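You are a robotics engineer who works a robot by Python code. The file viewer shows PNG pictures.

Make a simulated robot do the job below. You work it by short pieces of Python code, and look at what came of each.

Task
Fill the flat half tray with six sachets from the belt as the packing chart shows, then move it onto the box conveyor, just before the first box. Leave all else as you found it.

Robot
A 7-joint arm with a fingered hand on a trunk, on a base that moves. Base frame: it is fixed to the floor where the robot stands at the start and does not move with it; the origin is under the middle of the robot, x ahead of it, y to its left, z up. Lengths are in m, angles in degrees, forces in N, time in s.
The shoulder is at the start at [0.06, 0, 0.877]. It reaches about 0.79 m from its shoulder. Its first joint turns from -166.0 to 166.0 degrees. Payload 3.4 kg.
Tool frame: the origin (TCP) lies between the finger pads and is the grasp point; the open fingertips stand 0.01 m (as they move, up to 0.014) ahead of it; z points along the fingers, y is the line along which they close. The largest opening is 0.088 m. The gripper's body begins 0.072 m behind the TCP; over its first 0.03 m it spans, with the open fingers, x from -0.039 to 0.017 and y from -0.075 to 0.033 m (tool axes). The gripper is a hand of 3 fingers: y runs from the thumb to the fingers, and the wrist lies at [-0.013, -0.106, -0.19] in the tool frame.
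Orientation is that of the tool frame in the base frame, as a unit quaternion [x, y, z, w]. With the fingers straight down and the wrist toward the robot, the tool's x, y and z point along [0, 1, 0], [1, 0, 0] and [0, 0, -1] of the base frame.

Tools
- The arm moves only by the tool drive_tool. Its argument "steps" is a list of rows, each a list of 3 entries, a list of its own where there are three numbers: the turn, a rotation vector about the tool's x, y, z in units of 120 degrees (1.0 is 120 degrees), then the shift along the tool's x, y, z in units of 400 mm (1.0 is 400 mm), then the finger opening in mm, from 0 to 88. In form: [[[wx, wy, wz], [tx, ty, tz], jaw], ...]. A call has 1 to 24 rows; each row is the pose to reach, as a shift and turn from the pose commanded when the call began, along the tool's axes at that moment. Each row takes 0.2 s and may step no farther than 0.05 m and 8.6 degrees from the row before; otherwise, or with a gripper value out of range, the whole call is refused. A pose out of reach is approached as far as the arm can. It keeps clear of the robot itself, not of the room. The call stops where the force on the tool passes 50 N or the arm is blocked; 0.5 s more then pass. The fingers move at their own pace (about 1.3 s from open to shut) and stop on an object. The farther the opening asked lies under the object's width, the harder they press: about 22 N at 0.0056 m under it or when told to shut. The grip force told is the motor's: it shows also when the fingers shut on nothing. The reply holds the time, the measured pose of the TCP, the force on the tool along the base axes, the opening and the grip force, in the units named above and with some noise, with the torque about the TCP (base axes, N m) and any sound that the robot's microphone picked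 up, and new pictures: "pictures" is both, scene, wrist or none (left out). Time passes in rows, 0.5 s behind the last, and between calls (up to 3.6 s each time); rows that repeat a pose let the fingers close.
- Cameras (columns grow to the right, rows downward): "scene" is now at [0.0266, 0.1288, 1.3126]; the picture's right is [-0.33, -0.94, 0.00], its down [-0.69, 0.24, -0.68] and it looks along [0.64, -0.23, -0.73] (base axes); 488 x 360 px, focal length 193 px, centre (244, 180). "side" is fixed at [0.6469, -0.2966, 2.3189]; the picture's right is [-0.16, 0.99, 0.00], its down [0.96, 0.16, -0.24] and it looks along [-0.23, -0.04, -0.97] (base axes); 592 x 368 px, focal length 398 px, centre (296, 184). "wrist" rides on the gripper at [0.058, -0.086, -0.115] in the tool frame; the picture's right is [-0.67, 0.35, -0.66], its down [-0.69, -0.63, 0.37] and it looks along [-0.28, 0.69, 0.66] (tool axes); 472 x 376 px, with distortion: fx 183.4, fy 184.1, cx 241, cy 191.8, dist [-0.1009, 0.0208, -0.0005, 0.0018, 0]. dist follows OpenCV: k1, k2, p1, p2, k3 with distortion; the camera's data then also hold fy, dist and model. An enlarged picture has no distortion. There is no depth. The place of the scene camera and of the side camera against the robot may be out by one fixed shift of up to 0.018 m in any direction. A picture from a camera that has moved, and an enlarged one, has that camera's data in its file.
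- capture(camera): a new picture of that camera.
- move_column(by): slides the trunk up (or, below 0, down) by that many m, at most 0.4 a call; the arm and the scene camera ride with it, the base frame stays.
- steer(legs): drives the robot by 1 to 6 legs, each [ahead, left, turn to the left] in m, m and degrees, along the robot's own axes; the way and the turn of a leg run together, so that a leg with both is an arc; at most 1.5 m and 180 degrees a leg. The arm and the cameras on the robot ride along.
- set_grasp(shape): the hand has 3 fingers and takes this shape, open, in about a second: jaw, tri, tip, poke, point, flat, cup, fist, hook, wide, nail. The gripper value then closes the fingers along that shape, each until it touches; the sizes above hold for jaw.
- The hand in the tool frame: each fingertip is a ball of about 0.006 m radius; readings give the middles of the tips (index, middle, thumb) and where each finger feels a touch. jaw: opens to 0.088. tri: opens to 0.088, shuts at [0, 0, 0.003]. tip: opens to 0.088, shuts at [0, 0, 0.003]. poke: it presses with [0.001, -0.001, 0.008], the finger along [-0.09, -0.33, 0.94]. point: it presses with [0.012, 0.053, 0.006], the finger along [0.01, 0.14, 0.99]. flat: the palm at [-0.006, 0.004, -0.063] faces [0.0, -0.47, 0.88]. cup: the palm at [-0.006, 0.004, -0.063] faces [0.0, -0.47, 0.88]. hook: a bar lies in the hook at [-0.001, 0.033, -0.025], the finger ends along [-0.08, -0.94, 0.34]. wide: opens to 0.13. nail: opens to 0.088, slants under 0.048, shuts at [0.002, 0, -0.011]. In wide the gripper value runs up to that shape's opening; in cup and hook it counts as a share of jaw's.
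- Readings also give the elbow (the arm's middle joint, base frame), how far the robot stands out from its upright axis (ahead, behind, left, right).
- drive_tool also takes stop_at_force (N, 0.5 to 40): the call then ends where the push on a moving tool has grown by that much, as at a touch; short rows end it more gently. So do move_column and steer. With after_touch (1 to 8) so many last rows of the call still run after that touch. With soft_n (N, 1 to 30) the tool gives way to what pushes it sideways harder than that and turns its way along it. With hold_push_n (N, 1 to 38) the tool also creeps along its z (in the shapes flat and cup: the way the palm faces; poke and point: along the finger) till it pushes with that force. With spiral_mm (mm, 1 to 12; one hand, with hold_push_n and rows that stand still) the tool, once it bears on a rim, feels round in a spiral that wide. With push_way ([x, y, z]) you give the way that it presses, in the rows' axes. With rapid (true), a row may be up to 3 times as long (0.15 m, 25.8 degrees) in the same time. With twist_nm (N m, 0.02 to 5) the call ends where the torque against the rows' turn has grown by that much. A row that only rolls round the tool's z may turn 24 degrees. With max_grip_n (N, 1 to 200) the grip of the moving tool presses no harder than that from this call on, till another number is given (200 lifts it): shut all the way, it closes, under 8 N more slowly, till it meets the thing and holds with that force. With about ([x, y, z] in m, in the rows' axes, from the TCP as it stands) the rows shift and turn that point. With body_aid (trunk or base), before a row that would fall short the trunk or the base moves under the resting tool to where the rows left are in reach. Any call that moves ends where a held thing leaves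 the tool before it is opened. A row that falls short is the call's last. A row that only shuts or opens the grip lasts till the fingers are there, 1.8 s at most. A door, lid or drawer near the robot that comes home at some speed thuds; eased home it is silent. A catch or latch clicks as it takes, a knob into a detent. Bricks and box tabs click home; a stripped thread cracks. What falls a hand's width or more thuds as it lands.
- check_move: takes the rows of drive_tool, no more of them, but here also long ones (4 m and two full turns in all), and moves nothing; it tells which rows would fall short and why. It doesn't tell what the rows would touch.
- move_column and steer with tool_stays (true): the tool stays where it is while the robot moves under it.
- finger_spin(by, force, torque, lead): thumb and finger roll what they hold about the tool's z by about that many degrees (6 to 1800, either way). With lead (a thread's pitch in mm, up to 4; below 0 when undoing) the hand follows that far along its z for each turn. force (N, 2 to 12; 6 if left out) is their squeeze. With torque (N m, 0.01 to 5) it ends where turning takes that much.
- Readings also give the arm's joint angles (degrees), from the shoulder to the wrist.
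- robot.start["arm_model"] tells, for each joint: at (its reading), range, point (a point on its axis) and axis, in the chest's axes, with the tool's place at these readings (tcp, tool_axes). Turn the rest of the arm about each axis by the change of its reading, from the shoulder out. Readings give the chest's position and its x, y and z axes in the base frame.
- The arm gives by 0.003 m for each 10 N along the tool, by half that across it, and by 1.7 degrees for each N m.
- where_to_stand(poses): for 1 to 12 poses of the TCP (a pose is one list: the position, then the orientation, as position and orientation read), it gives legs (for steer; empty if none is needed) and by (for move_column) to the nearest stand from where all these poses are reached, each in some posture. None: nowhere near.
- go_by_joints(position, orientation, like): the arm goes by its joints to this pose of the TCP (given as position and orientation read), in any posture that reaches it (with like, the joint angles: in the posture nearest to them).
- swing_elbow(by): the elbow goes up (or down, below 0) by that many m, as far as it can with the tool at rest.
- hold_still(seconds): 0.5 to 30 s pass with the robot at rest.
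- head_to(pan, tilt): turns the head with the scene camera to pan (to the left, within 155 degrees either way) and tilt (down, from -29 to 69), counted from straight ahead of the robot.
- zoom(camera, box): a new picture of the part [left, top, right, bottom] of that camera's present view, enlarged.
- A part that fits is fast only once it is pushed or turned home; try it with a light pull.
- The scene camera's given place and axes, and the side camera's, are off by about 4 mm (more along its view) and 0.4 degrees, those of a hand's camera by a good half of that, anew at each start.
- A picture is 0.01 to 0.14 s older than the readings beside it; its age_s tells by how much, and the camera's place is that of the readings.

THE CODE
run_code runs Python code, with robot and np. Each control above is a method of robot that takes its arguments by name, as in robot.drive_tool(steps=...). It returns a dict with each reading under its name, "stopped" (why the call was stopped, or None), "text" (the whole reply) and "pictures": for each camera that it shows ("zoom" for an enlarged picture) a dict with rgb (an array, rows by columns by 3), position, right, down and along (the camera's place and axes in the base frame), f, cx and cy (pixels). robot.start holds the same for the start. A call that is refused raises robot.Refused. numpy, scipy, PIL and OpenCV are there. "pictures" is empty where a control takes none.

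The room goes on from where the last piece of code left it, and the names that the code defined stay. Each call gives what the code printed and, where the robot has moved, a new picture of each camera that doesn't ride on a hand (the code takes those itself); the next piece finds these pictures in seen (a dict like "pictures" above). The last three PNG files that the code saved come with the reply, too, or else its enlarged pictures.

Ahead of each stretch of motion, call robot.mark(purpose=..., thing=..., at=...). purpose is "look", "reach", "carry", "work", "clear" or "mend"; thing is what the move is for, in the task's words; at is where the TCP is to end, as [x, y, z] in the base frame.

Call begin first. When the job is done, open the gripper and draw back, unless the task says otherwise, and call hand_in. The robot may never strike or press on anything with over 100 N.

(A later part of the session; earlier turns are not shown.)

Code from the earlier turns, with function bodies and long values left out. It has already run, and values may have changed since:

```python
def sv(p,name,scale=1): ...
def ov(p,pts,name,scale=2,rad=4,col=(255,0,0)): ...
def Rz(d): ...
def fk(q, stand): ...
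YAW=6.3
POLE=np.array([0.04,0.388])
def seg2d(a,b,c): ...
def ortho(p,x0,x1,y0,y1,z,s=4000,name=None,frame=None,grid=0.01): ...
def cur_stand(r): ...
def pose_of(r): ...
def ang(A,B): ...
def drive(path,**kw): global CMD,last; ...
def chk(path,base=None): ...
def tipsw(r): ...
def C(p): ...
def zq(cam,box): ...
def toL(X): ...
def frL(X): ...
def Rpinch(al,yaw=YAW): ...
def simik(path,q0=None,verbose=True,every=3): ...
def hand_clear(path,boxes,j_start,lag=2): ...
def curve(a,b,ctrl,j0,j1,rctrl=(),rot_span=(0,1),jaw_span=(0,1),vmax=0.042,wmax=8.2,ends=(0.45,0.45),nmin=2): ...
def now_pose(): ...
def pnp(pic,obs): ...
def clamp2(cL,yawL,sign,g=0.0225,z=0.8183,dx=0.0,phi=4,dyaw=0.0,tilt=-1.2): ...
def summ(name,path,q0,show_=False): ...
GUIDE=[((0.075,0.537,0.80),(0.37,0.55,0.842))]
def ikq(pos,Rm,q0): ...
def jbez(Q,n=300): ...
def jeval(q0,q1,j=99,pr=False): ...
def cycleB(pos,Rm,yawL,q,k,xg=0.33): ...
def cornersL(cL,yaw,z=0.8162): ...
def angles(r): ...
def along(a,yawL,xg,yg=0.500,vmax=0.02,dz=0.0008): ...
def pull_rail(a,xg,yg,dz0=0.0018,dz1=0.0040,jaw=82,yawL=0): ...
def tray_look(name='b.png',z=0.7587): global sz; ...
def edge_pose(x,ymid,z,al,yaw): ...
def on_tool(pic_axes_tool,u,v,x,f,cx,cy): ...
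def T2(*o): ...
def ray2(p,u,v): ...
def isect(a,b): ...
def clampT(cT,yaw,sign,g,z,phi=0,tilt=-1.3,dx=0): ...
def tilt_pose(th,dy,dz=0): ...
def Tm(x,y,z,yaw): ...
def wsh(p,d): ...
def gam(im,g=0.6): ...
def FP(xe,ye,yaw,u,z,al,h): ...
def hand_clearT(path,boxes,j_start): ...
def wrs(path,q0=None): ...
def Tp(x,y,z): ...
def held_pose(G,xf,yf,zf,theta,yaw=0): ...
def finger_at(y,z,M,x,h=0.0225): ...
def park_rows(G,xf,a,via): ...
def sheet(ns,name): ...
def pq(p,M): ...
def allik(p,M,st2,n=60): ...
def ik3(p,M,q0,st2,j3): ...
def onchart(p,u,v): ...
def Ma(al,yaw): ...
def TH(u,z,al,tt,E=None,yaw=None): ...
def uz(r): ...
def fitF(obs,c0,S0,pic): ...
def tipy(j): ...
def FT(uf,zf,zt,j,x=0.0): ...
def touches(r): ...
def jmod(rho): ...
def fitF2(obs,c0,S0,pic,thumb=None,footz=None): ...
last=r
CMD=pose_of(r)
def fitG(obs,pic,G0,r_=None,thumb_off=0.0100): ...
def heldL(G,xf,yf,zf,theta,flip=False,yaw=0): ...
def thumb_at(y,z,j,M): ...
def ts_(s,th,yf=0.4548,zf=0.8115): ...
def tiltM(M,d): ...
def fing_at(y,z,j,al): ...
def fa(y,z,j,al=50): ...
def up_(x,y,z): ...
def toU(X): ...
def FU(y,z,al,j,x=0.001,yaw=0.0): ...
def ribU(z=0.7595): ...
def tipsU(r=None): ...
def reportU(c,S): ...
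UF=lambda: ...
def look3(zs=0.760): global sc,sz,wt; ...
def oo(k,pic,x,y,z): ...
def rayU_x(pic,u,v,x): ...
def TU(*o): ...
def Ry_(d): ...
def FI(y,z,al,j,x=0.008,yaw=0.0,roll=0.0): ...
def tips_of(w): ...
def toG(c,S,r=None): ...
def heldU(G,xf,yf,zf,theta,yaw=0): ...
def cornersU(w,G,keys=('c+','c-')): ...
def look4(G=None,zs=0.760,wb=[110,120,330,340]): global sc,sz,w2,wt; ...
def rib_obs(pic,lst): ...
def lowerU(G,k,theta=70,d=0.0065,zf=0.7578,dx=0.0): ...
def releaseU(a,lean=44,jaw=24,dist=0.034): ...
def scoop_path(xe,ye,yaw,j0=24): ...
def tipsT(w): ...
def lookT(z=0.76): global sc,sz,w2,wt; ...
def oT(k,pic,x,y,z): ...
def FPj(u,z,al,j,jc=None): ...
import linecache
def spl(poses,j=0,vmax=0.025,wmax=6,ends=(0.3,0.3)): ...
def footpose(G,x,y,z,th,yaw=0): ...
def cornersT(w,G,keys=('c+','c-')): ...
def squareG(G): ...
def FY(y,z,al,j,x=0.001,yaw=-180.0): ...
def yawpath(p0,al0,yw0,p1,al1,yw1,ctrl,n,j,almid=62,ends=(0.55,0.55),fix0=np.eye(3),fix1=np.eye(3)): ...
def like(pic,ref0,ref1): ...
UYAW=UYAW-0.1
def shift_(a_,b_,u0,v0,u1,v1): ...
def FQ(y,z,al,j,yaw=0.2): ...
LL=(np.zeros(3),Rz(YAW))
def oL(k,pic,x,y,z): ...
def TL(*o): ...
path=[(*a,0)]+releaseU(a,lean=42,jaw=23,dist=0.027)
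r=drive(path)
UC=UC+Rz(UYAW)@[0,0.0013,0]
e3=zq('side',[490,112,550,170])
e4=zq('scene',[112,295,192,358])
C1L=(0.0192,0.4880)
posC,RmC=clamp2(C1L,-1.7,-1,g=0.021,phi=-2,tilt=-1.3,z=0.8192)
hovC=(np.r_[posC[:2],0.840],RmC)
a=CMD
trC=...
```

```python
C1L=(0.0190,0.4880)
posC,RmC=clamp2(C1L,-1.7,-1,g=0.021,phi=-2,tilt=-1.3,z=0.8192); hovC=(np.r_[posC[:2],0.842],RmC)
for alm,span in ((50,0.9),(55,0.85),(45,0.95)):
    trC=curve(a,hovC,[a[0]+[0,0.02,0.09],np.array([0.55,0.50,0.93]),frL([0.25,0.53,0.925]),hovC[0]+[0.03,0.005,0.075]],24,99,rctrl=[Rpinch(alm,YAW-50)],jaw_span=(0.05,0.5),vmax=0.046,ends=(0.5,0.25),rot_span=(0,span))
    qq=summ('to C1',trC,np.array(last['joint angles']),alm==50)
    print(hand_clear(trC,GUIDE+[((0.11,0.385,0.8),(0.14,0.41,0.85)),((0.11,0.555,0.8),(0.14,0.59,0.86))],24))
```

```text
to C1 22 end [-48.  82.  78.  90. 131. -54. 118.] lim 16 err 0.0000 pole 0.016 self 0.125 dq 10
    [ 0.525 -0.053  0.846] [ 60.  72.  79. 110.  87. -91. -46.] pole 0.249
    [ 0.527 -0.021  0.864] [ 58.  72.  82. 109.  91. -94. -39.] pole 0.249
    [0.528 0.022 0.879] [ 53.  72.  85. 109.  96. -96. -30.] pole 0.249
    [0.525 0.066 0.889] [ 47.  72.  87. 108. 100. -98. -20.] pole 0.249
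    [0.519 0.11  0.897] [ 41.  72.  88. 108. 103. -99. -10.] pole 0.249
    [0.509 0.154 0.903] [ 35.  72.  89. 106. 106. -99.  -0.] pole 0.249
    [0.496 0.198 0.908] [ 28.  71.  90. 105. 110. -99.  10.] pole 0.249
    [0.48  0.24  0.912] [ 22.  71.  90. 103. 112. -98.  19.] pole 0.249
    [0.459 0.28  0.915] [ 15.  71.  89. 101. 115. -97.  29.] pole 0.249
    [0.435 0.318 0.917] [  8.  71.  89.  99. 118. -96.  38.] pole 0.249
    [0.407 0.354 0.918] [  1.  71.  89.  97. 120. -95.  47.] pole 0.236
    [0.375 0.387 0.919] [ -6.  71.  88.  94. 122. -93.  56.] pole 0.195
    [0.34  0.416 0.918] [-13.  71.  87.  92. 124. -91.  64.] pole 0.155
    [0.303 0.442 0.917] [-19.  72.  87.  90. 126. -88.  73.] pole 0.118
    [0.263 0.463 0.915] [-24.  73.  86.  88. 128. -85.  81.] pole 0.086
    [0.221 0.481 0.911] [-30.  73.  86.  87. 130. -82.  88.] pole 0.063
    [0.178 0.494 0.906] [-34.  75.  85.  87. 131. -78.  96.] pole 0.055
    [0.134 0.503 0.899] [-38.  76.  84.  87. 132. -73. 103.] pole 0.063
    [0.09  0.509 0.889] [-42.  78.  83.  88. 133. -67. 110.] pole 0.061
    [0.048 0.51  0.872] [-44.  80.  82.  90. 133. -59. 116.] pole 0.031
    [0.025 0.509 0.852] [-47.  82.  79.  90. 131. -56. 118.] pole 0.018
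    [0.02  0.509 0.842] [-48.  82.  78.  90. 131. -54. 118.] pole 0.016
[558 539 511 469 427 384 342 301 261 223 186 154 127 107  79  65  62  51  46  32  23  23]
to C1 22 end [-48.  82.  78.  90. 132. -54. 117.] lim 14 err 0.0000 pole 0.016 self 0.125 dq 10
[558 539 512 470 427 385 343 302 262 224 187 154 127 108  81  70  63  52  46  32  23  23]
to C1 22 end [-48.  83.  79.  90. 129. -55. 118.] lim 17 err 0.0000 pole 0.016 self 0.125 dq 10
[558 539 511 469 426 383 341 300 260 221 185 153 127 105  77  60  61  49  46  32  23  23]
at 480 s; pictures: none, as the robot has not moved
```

```python
trC=curve(a,hovC,[a[0]+[0,0.02,0.09],np.array([0.55,0.50,0.93]),frL([0.25,0.53,0.925]),hovC[0]+[0.03,0.005,0.075]],24,99,rctrl=[Rpinch(50,YAW-50)],jaw_span=(0.05,0.5),vmax=0.046,ends=(0.5,0.25),rot_span=(0,0.9))
qq=np.array(simik(trC,verbose=False)); st_=cur_stand(last)
def pole_parts(q,stand):
    p,M,pts,axs=fk(q,stand); cam=p+M@[0.058,-0.086,-0.115]; palm=p+M@[-0.01,-0.02,-0.08]
    segs=[(pts[1],pts[3],.05),(pts[3]-axs[3]*.03,pts[3]+axs[3]*.03,.055),(pts[3],pts[4],.05),(pts[4],pts[5],.042),(pts[5]-axs[5]*.025,pts[5]+axs[5]*.025,.045),(pts[5],pts[6],.045),(pts[6],palm,.035),(cam,cam,.025)]
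    return np.round([(seg2d(a_,b_,POLE)-r_-0.027)*1000 for a_,b_,r_ in segs]).astype(int)
for i in (16,19,21):
    for j3 in (55,65,78,90,100):
        q,e=ik3(trC[i][0],trC[i][1],qq[i],st_,j3); print(i,j3,q.round(0),round(e,4),pole_parts(q,st_),fk(q,st_)[2][3].round(2))
print(chk(trC))
```

```text
16 55 [-45.  49.  55.  87. 166. -66.  76.] 0.0 [183 159 134 115 115 108  91 130] [0.26 0.24 1.21]
16 65 [-40.  56.  65.  87. 155. -68.  82.] 0.0 [198 181 152 122 114 108  91 130] [0.28 0.24 1.19]
16 78 [-35.  67.  78.  87. 140. -73.  91.] 0.0 [211 209 172 128 112 108  91 130] [0.3  0.24 1.15]
16 90 [-34.  80.  90.  87. 125. -81.  99.] 0.0 [215 228 182 130 110 107  91 130] [0.32 0.25 1.1 ]
16 100 [-35.  91. 100.  87. 113. -90. 103.] 0.0 [213 224 182 131 110 108  91 130] [0.32 0.25 1.06]
19 55 [-55.  56.  55.  90. 174. -49.  92.] 0.0 [148 125  87  58  71  67  73  31] [0.23 0.28 1.19]
19 65 [-50.  64.  65.  90. 159. -51. 101.] 0.0 [166 148 105  65  67  67  73  31] [0.26 0.28 1.16]
19 78 [-45.  76.  78.  90. 139. -57. 113.] 0.0 [182 175 123  70  63  67  73  31] [0.28 0.28 1.11]
19 90 [-44.  90.  90.  90. 121. -66. 121.] 0.0 [187 191 130  71  61  67  73  31] [0.29 0.28 1.06]
19 100 [-45. 101. 100.  90. 108. -75. 126.] 0.0 [183 179 125  70  60  67  73  31] [0.28 0.28 1.01]
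21 55 [-58.  61.  55.  90. 169. -44.  95.] 0.0 [135 112  72  42  59  62  72  16] [0.23 0.29 1.17]
21 65 [-53.  69.  65.  90. 153. -47. 105.] 0.0 [154 136  90  48  55  62  72  16] [0.25 0.29 1.14]
21 78 [-48.  82.  78.  90. 131. -54. 117.] 0.0 [170 163 107  52  51  62  72  16] [0.27 0.29 1.09]
21 90 [-47.  96.  90.  90. 114. -64. 125.] 0.0 [175 175 111  52  48  62  72  16] [0.28 0.29 1.03]
21 100 [-48. 107. 100.  90. 101. -73. 128.] 0.0 [171 162 104  50  48  62  72  16] [0.27 0.28 0.99]
every row is in reach
fingertips at the last pose, as now bent (base frame): [[-0.051, 0.503, 0.836], [-0.053, 0.517, 0.836], [-0.017, 0.511, 0.835]]
at 480 s; pictures: scene, side
```

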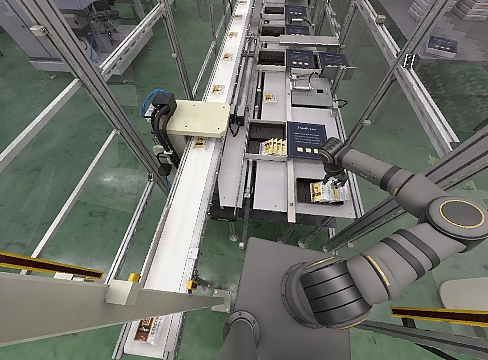

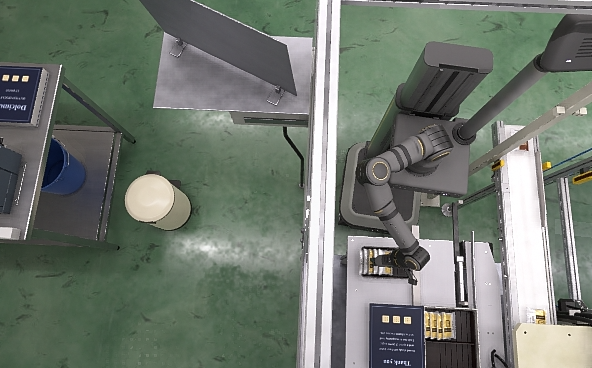

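```python
robot.mark(purpose='reach',thing='cocoa sachet for place 6',at=posC.tolist())
r=drive(trC,max_grip_n=3)
print('off L',((toL(np.array(r['position']))-toL(CMD[0]))*1000).round(1),'pole',pole_parts(np.array(r['joint angles']),cur_stand(r)))
print('tips L',[ (toL(t)*1000).round(1) for t in tipsw(r)])
cc=cornersL(C1L,-1.7)
sz=zq('side',[490,112,560,182]); ov(C(sz),list(tipsw(r))+list(cc.values()),'b.png')
wt=zq('wrist',[100,110,340,340]); ov(wt,list(cc.values())+[np.r_[t[:2],0.816] for t in tipsw(r)],'c.png')
sc=zq('scene',[112,280,202,358]); ov(C(sc),list(tipsw(r))+list(cc.values()),'a.png')
```

```text
{'time_s': 485.6, 'position': [-0.0335, 0.5081, 0.837], 'orientation': [0.735, -0.678, -0.018, -0.003], 'ft_force': [-0.9, 0.9, -0.1], 'gripper_width': 0.0951, 'grasp_force': 0.1, 'joint angles': [-48.9, 79.7, 75.3, 90.2, 134.9, -52.1, 115.4], 'stopped': None}
off L [ 2.8 -0.3 -5. ] pole [169 159 105  51  51  61  71  15]
tips L [array([-29. , 504.8, 835.9]), array([-31.9, 518.8, 837.1]), array([ 76.8, 507. , 837. ])]
at 486 s; pictures: scene, side, b.png, c.png, a.png
```

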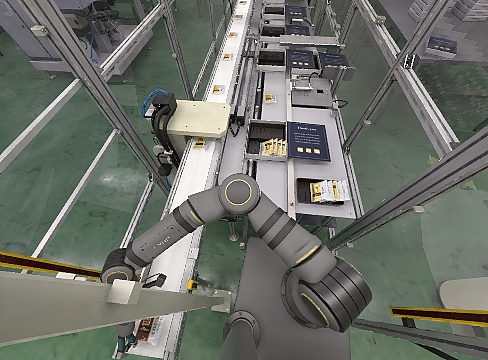

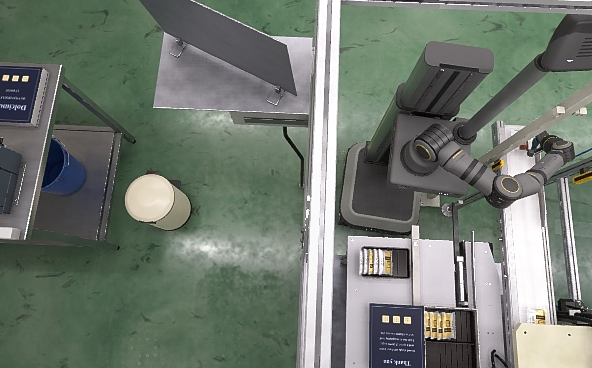

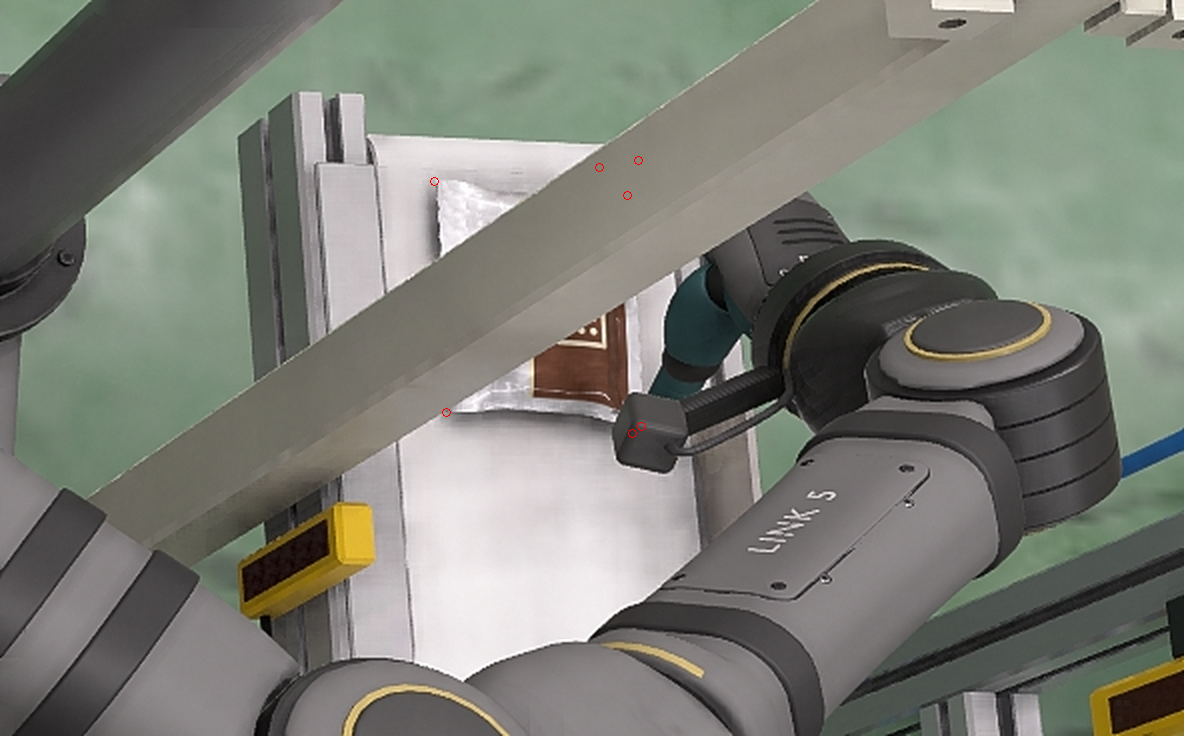

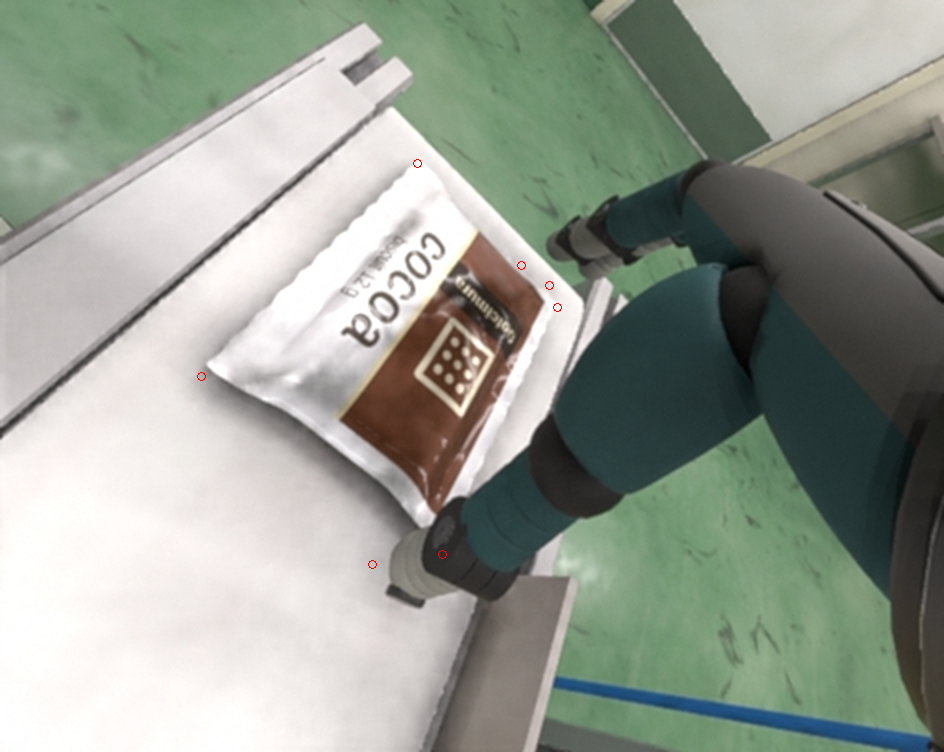

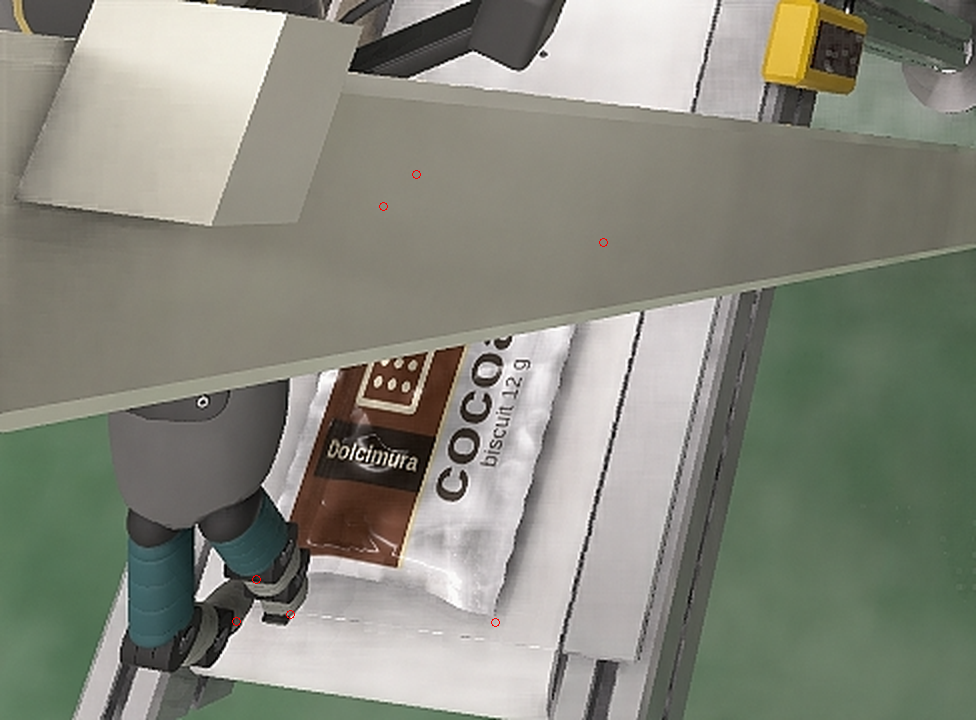

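```python
obs=[(cc['w+'],208,365),(cc['w-'],421,162),(cc['c-'],553,298)]
v=pnp(wt,obs); print('in L',(Rz(YAW).T@v[:3]*1000).round(1))
p0_,M0_=pose_of(last)
for i in range(2):
    pn,Mn=now_pose(); print('now minus reading',(Rz(YAW).T@(pn-p0_)*1000).round(1),'now minus CMD',(Rz(YAW).T@(pn-CMD[0])*1000).round(1),round(ang(Mn,M0_),2))
wz=zq('wrist',[135,150,300,300]); ov(wz,list(cc.values()),'c.png')
```

```text
shift mm [3.4 0.9 2.7] rot [-0.08 -0.04 -0.  ] [ 0.6 -0.4 -1.7 -1.   0.9  1.8]
in L [3.5 0.5 2.7]
now minus reading [ 1.2 -2.6  0.1] now minus CMD [ 4.  -2.9 -4.9] 0.11
now minus reading [ 1.2 -2.6  0.1] now minus CMD [ 4.  -2.9 -4.9] 0.11
at 486 s; pictures: c.png
```

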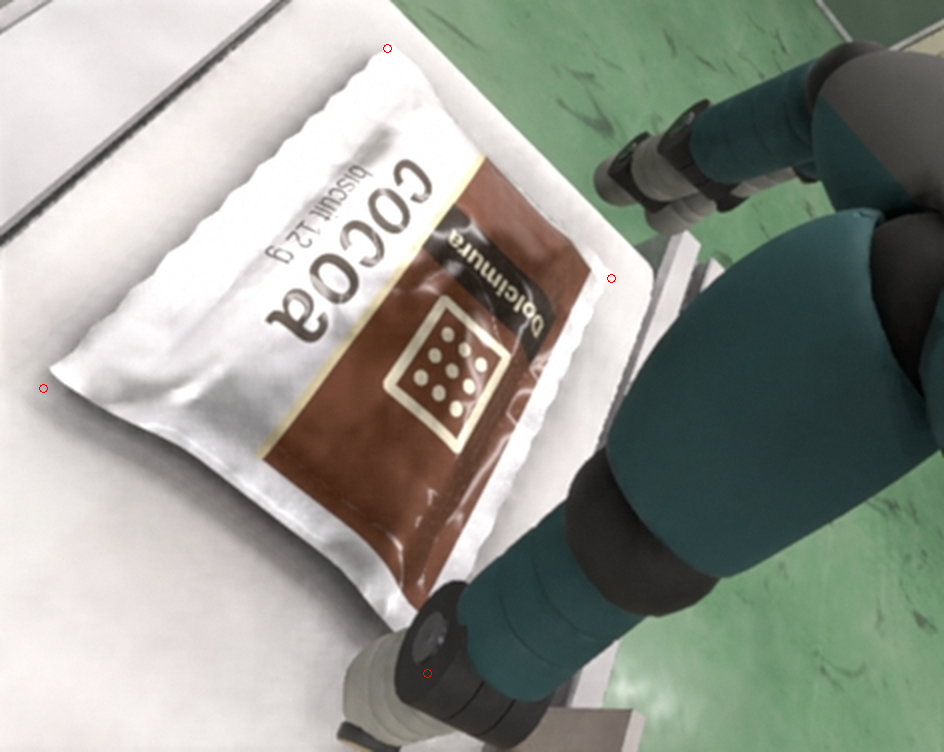

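```python
Rm=CMD[1]; xy0=CMD[0][:2].copy(); xy=xy0+frL([-0.0058,-0.0003,0])[:2]
desc=[(np.r_[xy0+(xy-xy0)*f,z],Rm,103) for f,z in ((0.5,0.840),(1,0.835),(1,0.828),(1,0.823),(1,0.8205))]
r=drive(desc)
print('off L',((toL(np.array(r['position']))-toL(CMD[0]))*1000).round(1),'tips L',[ (toL(t)*1000).round(1) for t in tipsw(r)],touches(r),r['gripper_width'])
wt=zq('wrist',[100,110,340,340]); ov(wt,list(cc.values()),'c.png')
sc=zq('scene',[112,315,162,358]); ov(C(sc),list(tipsw(r))+list(cc.values()),'a.png')
sz=zq('side',[500,122,550,162]); ov(C(sz),list(tipsw(r))+list(cc.values()),'b.png')
```

```text
{'time_s': 487.1, 'position': [-0.0416, 0.5094, 0.8165], 'orientation': [0.735, -0.678, -0.018, -0.003], 'ft_force': [0.6, 0.0, -0.5], 'gripper_width': 0.0989, 'grasp_force': 0.0, 'joint angles': [-50.8, 81.7, 73.4, 88.9, 133.8, -50.3, 114.8], 'stopped': None}
off L [ 0.7  2.2 -4. ] tips L [array([-39.9, 507.9, 816.7]), array([-42.2, 521.8, 819.4]), array([ 71.6, 509.4, 817.5])] [None, None, None] 0.0989
at 487 s; pictures: scene, side, c.png, a.png, b.png
```

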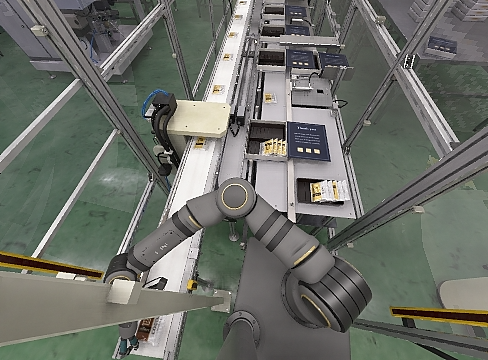

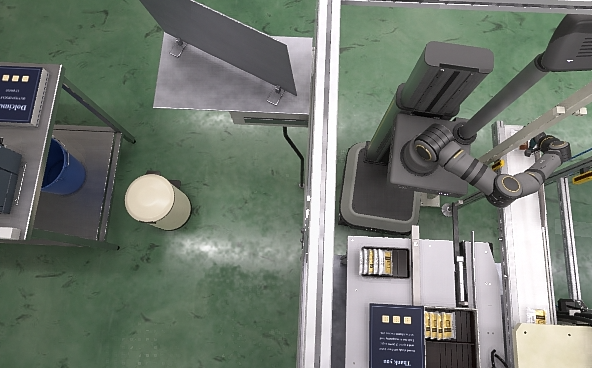

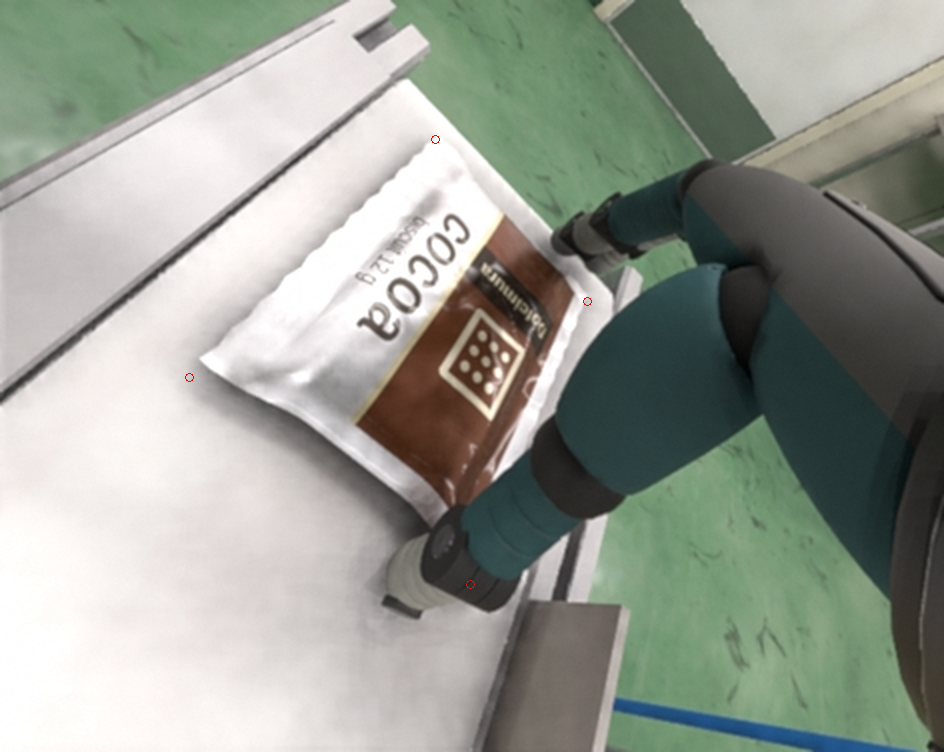

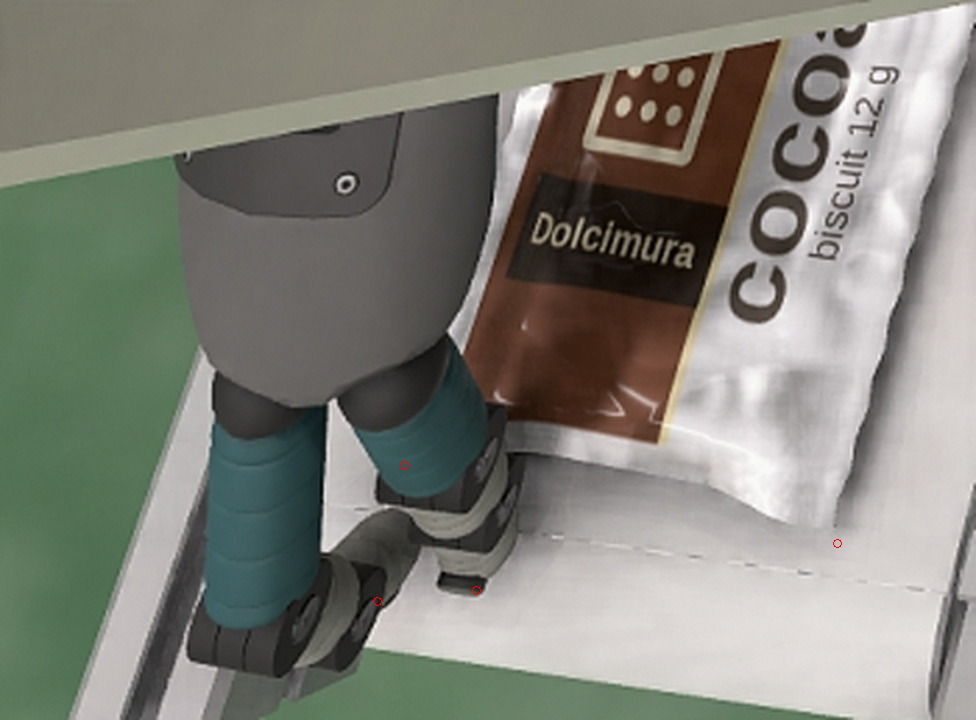

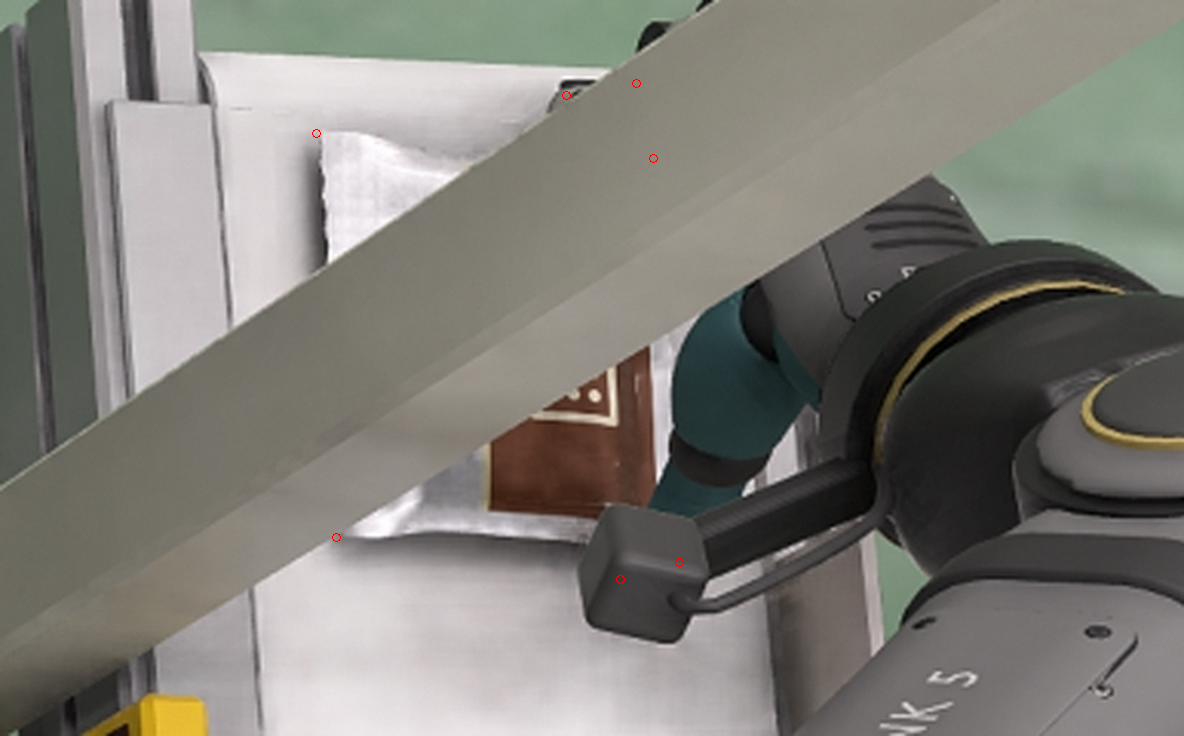

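```python
obs=[(cc['w+'],199,358),(cc['w-'],438,138),(cc['c-'],586,291)]
v=pnp(wt,obs); print('in L',(Rz(YAW).T@v[:3]*1000).round(1))
pn,Mn=now_pose(); print('now minus reading',(Rz(YAW).T@(pn-np.array(last['position']))*1000).round(1))
wz=zq('wrist',[175,230,255,294]); sv(wz,'c.png',2)
wz2=zq('wrist',[235,160,295,208]); sv(wz2,'b.png',2)
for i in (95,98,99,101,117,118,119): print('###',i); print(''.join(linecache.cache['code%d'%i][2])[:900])
```

```text
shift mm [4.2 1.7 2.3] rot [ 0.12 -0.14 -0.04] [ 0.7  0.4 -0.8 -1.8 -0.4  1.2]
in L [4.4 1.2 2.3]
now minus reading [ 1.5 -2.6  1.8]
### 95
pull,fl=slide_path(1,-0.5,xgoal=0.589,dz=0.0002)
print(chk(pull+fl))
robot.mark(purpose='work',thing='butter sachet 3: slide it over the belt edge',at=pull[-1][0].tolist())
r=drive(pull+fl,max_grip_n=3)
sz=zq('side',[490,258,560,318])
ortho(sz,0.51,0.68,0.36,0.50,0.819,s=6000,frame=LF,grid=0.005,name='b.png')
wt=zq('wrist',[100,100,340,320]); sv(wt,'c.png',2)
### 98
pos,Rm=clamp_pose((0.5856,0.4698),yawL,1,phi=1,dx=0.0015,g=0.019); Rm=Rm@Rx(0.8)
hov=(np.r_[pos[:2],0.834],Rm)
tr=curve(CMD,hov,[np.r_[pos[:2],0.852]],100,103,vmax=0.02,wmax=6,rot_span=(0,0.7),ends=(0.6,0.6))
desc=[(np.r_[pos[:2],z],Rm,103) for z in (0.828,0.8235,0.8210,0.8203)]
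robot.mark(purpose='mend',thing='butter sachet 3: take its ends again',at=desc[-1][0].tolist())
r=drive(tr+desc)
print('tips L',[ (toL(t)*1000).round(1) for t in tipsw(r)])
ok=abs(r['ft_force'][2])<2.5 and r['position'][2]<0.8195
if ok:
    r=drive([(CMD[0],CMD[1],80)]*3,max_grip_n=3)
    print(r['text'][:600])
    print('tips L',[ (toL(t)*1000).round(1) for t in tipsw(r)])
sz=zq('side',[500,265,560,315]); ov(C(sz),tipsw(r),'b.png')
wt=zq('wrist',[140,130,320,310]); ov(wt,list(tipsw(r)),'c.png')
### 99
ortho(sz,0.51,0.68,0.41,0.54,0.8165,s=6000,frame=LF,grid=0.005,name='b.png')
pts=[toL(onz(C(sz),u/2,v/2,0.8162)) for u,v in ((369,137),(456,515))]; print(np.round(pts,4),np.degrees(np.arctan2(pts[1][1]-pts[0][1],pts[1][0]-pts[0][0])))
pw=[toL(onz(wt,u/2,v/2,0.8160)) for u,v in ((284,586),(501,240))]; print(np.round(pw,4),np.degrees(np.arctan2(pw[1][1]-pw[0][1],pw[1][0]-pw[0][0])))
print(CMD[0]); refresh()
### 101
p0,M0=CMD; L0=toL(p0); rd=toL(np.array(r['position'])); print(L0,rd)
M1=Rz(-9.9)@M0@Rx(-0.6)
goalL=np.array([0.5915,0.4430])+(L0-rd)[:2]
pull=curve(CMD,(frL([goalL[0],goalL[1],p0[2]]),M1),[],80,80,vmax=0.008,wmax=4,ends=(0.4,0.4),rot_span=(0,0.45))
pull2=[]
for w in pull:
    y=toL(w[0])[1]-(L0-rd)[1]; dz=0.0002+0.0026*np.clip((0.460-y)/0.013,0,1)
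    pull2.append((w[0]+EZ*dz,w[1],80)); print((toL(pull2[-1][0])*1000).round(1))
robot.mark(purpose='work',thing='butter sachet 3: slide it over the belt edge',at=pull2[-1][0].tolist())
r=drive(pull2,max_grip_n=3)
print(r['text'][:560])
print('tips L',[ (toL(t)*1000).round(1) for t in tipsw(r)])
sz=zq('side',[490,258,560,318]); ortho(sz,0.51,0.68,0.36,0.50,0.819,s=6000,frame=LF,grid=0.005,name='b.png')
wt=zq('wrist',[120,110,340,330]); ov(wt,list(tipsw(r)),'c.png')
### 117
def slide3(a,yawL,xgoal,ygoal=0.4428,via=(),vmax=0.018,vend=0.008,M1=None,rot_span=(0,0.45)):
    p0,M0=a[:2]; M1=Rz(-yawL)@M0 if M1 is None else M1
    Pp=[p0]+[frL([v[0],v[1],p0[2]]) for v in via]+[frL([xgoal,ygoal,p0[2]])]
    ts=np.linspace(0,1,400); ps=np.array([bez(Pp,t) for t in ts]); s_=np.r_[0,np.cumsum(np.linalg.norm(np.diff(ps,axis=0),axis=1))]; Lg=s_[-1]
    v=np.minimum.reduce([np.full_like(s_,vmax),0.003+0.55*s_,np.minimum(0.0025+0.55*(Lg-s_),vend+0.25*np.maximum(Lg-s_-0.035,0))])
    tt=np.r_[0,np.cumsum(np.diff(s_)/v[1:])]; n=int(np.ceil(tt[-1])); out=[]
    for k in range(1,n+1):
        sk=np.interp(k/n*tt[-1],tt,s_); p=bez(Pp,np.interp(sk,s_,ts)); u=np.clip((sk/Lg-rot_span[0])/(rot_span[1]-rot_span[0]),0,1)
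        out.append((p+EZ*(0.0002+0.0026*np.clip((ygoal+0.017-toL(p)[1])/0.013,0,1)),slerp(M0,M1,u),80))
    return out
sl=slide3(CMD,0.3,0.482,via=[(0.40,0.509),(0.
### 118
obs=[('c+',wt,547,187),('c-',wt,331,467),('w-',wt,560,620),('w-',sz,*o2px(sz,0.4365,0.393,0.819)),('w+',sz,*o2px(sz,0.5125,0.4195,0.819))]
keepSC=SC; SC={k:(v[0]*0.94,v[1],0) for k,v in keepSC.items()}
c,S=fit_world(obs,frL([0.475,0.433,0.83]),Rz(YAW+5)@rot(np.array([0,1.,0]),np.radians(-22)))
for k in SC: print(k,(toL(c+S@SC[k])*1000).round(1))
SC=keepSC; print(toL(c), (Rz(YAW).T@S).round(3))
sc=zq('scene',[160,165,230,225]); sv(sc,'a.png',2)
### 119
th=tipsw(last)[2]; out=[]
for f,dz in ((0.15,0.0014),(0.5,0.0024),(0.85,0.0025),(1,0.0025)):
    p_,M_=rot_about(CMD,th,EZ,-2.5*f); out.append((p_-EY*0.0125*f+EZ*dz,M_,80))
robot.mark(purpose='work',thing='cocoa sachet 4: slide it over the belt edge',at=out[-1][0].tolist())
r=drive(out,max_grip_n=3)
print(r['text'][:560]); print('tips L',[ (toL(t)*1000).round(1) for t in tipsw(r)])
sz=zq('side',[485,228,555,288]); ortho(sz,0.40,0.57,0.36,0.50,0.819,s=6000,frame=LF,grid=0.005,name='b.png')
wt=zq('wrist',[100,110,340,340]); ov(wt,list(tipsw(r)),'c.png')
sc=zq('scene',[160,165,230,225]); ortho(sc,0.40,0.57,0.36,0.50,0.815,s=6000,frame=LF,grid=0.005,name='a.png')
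at 487 s; pictures: c.png, b.png
```

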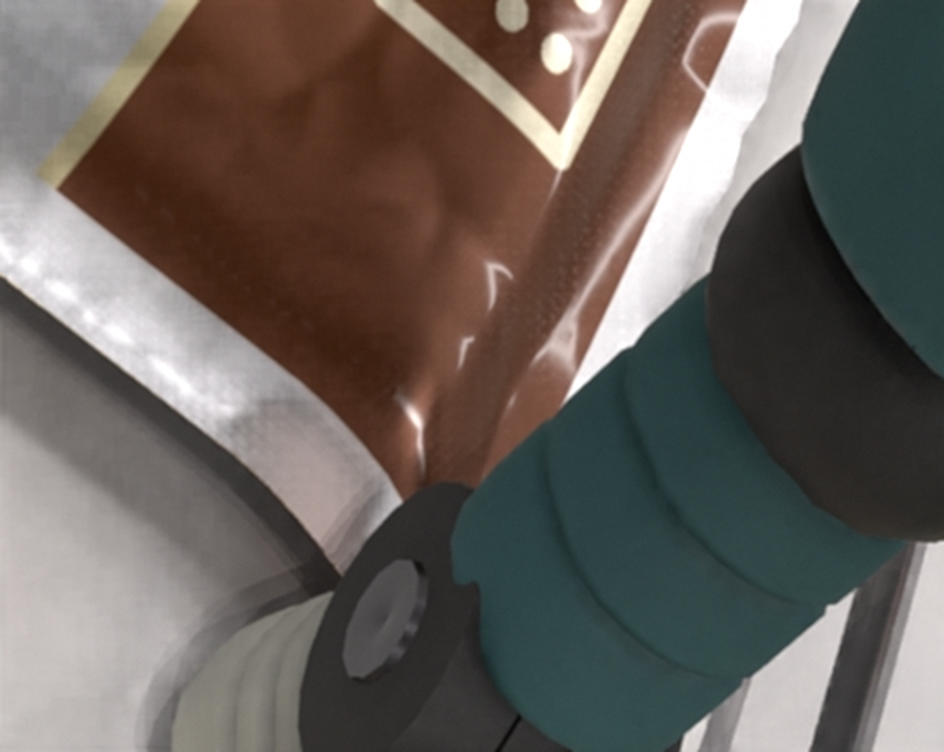

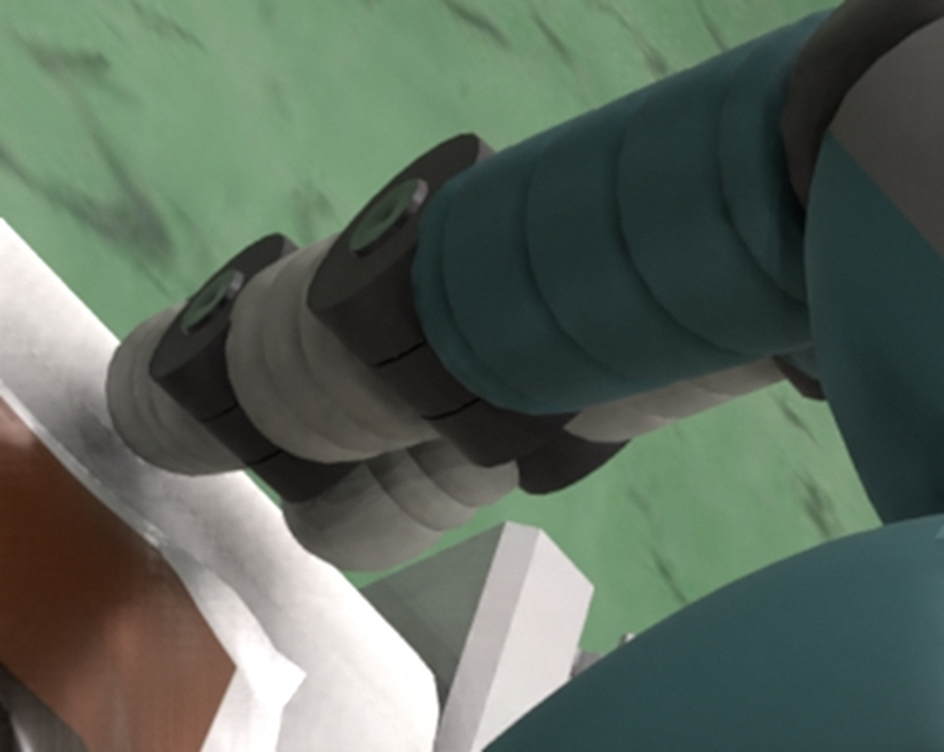

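```python
import linecache, inspect
print('CMD L',toL(CMD[0]).round(4), last['text'][:400])
xy2=xy+frL([0,-0.0025,0])[:2]
robot.mark(purpose='reach',thing='cocoa sachet for place 6',at=[float(xy2[0]),float(xy2[1]),0.8187])
r=drive([(np.r_[xy2,0.8187],Rm,103)],max_grip_n=3)
print(r['text'][:420]); print('tips L',[ (toL(t)*1000).round(1) for t in tipsw(r)],touches(r))
wt=zq('wrist',[100,110,340,340]); ov(wt,list(cc.values()),'c.png')
sc=zq('scene',[112,315,162,358]); ov(C(sc),list(tipsw(r))+list(cc.values()),'a.png')
sz=zq('side',[500,122,550,162]); ov(C(sz),list(tipsw(r))+list(cc.values()),'b.png')
```

```text
CMD L [0.0138 0.5087 0.8205] time_s: 487.1
position: [-0.0416, 0.5094, 0.8165]
orientation: [0.735, -0.678, -0.018, -0.003]
ft_force: [0.6, 0.0, -0.5]
ft_torque: [0.01, -0.02, -0.01]
gripper_width: 0.0989
grasp_force: 0.0
shape: wide
fingertips: [[0.0046, 0.0543, 0.0007], [-0.0093, 0.0571, -0.0015], [-0.0002, -0.057, -0.0021]]
joint angles: [-50.8, 81.7, 73.4, 88.9, 133.8, -50.3, 114.8]
elbow: [0.2641, 0.294, 1.0874]
joints a
{'time_s': 488.0, 'position': [-0.0411, 0.5065, 0.8144], 'orientation': [0.735, -0.678, -0.018, -0.003], 'ft_force': [-0.8, 0.7, 0.1], 'gripper_width': 0.0989, 'grasp_force': 0.0, 'joint angles': [-50.3, 81.7, 73.1, 89.7, 133.6, -49.7, 114.9], 'stopped': None}
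time_s: 488.0
position: [-0.0411, 0.5065, 0.8144]
orientation: [0.735, -0.678, -0.018, -0.003]
ft_force: [-0.8, 0.7, 0.1]
ft_torque: [-0.02, -0.03, 0.0]
gripper_width: 0.0989
grasp_force: 0.0
shape: wide
fingertips: [[0.0046, 0.0543, 0.0007], [-0.0093, 0.0571, -0.0015], [0.0006, -0.057, -0.0025]]
joint angles: [-50.3, 81.7, 73.1, 89.7, 133.6, -49.7, 114.9]
elbow: [0.2657, 0.2917, 1.0871]
joints allow a turn about the
tips L [array([-39.7, 505. , 814.6]), array([-42. , 518.9, 817.3]), array([ 71.7, 505.6, 815.7])] [None, None, None]
at 488 s; pictures: scene, side, c.png, a.png, b.png
```

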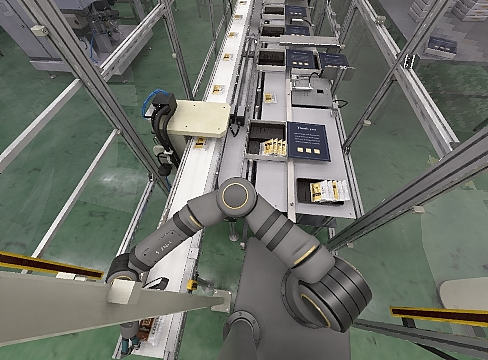

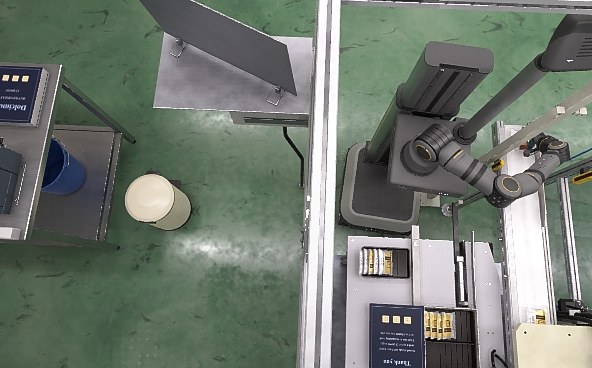

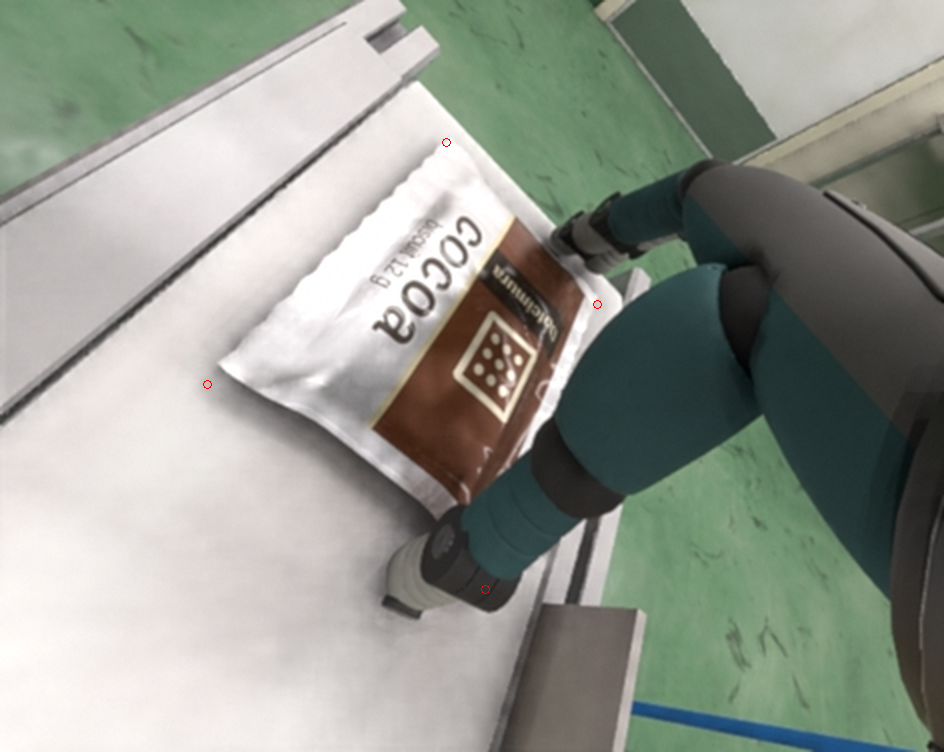

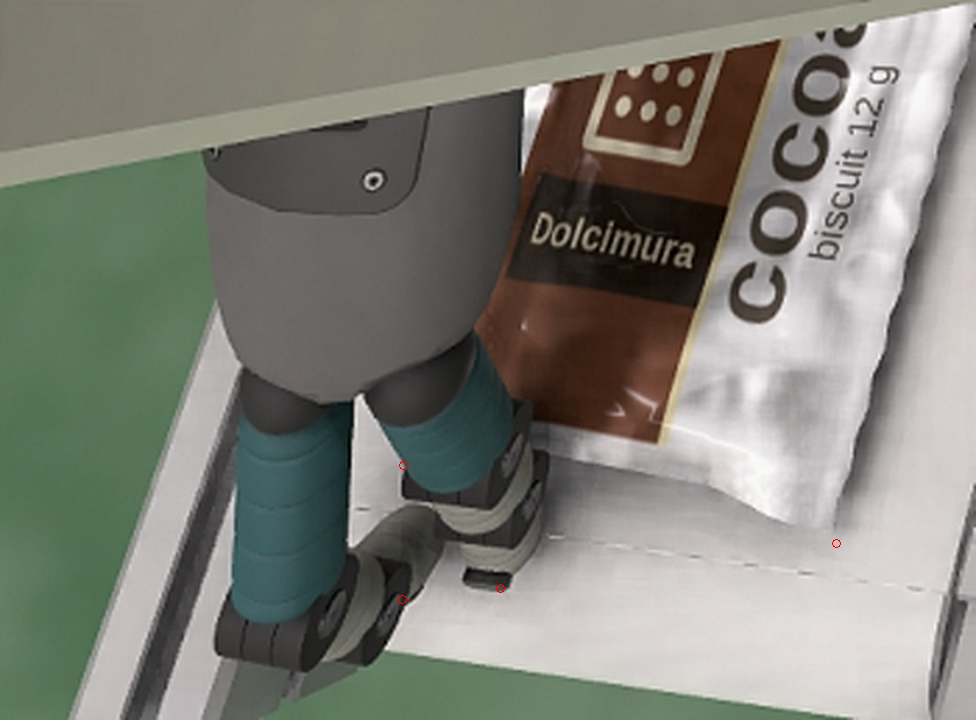

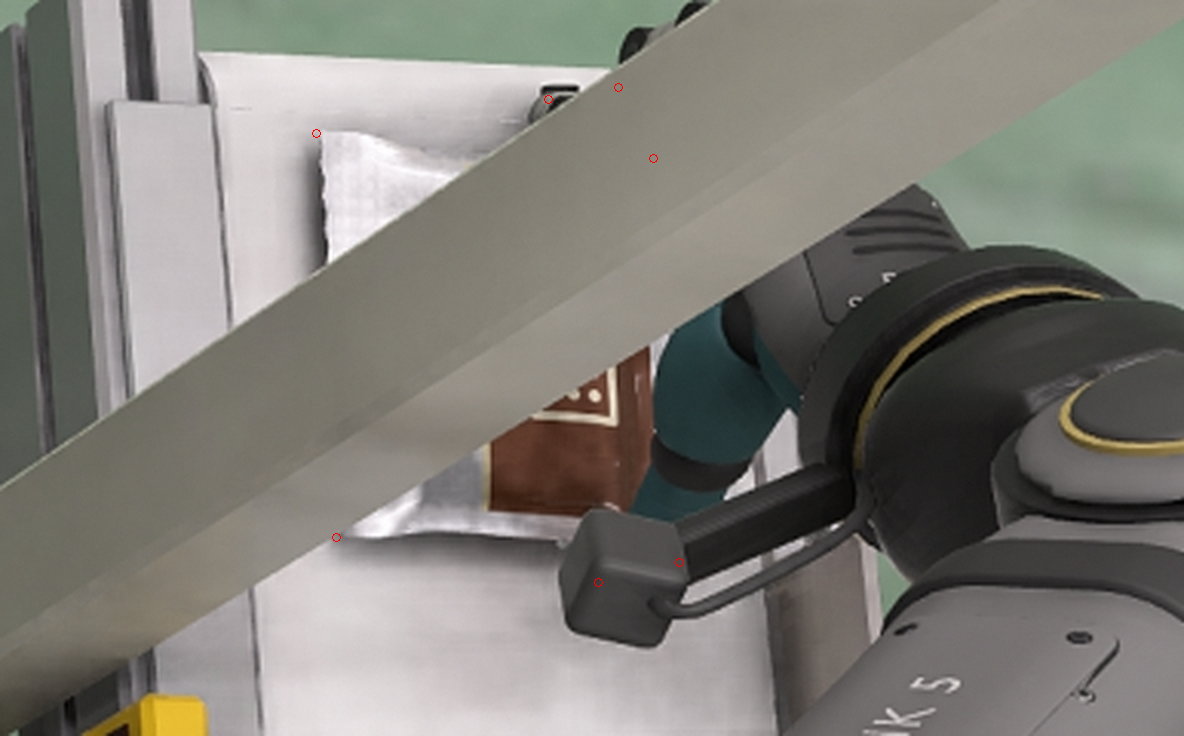

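```python
r=drive([(np.r_[xy2,0.8189],Rm,82)]*3,max_grip_n=3)
print(r['text'][:620]); print('tips L',[ (toL(t)*1000).round(1) for t in tipsw(r)],touches(r),angles(r))
wt=zq('wrist',[100,110,340,340]); ov(wt,list(cc.values()),'c.png')
sc=zq('scene',[112,315,162,358]); ov(C(sc),list(tipsw(r))+list(cc.values()),'a.png')
sz=zq('side',[500,122,550,162]); ov(C(sz),list(tipsw(r))+list(cc.values()),'b.png')
```

```text
{'time_s': 489.0, 'position': [-0.0398, 0.5078, 0.8165], 'orientation': [0.735, -0.678, -0.018, -0.002], 'ft_force': [-1.0, 0.0, 3.5], 'gripper_width': 0.0906, 'grasp_force': 3.4, 'joint angles': [-50.2, 81.6, 73.3, 89.7, 133.7, -49.9, 114.9], 'stopped': None}
time_s: 489.0
position: [-0.0398, 0.5078, 0.8165]
orientation: [0.735, -0.678, -0.018, -0.002]
ft_force: [-1.0, 0.0, 3.5]
mean force: [-0.16, -0.2, 3.43]
ft_torque: [0.02, -0.01, 0.01]
gripper_width: 0.0906
grasp_force: 3.4
shape: wide
fingertips: [[0.0042, 0.0499, 0.0019], [-0.0089, 0.0536, 0.0022], [-0.0001, -0.0529, 0.0005]]
touch: [[0.0053, 0.0449, 0.0031], [-0.0063, 0.0553, 0.0078], [-0.0001, -0.0497, 0.0026]]
joint angles: [-50.2, 81.6, 73.3, 89.7, 133.7, -49.9, 114.9]
elbow: [0.2648, 0.2947, 1.0898]
joints allow a turn about the tool's z of: [60.0, -310.0]
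trunk travel left (down, up): [-0.534, 0.056]
robo
tips L [array([-33.9, 506.4, 815.5]), array([-37.2, 519.6, 815.7]), array([ 69. , 507.7, 814.9])] [[0.0053, 0.0449, 0.0031], [-0.0063, 0.0553, 0.0078], [-0.0001, -0.0497, 0.0026]] [(15, 0.8142), (62, 0.8101), (32, 0.8128)]
at 489 s; pictures: scene, side, c.png, a.png, b.png
```

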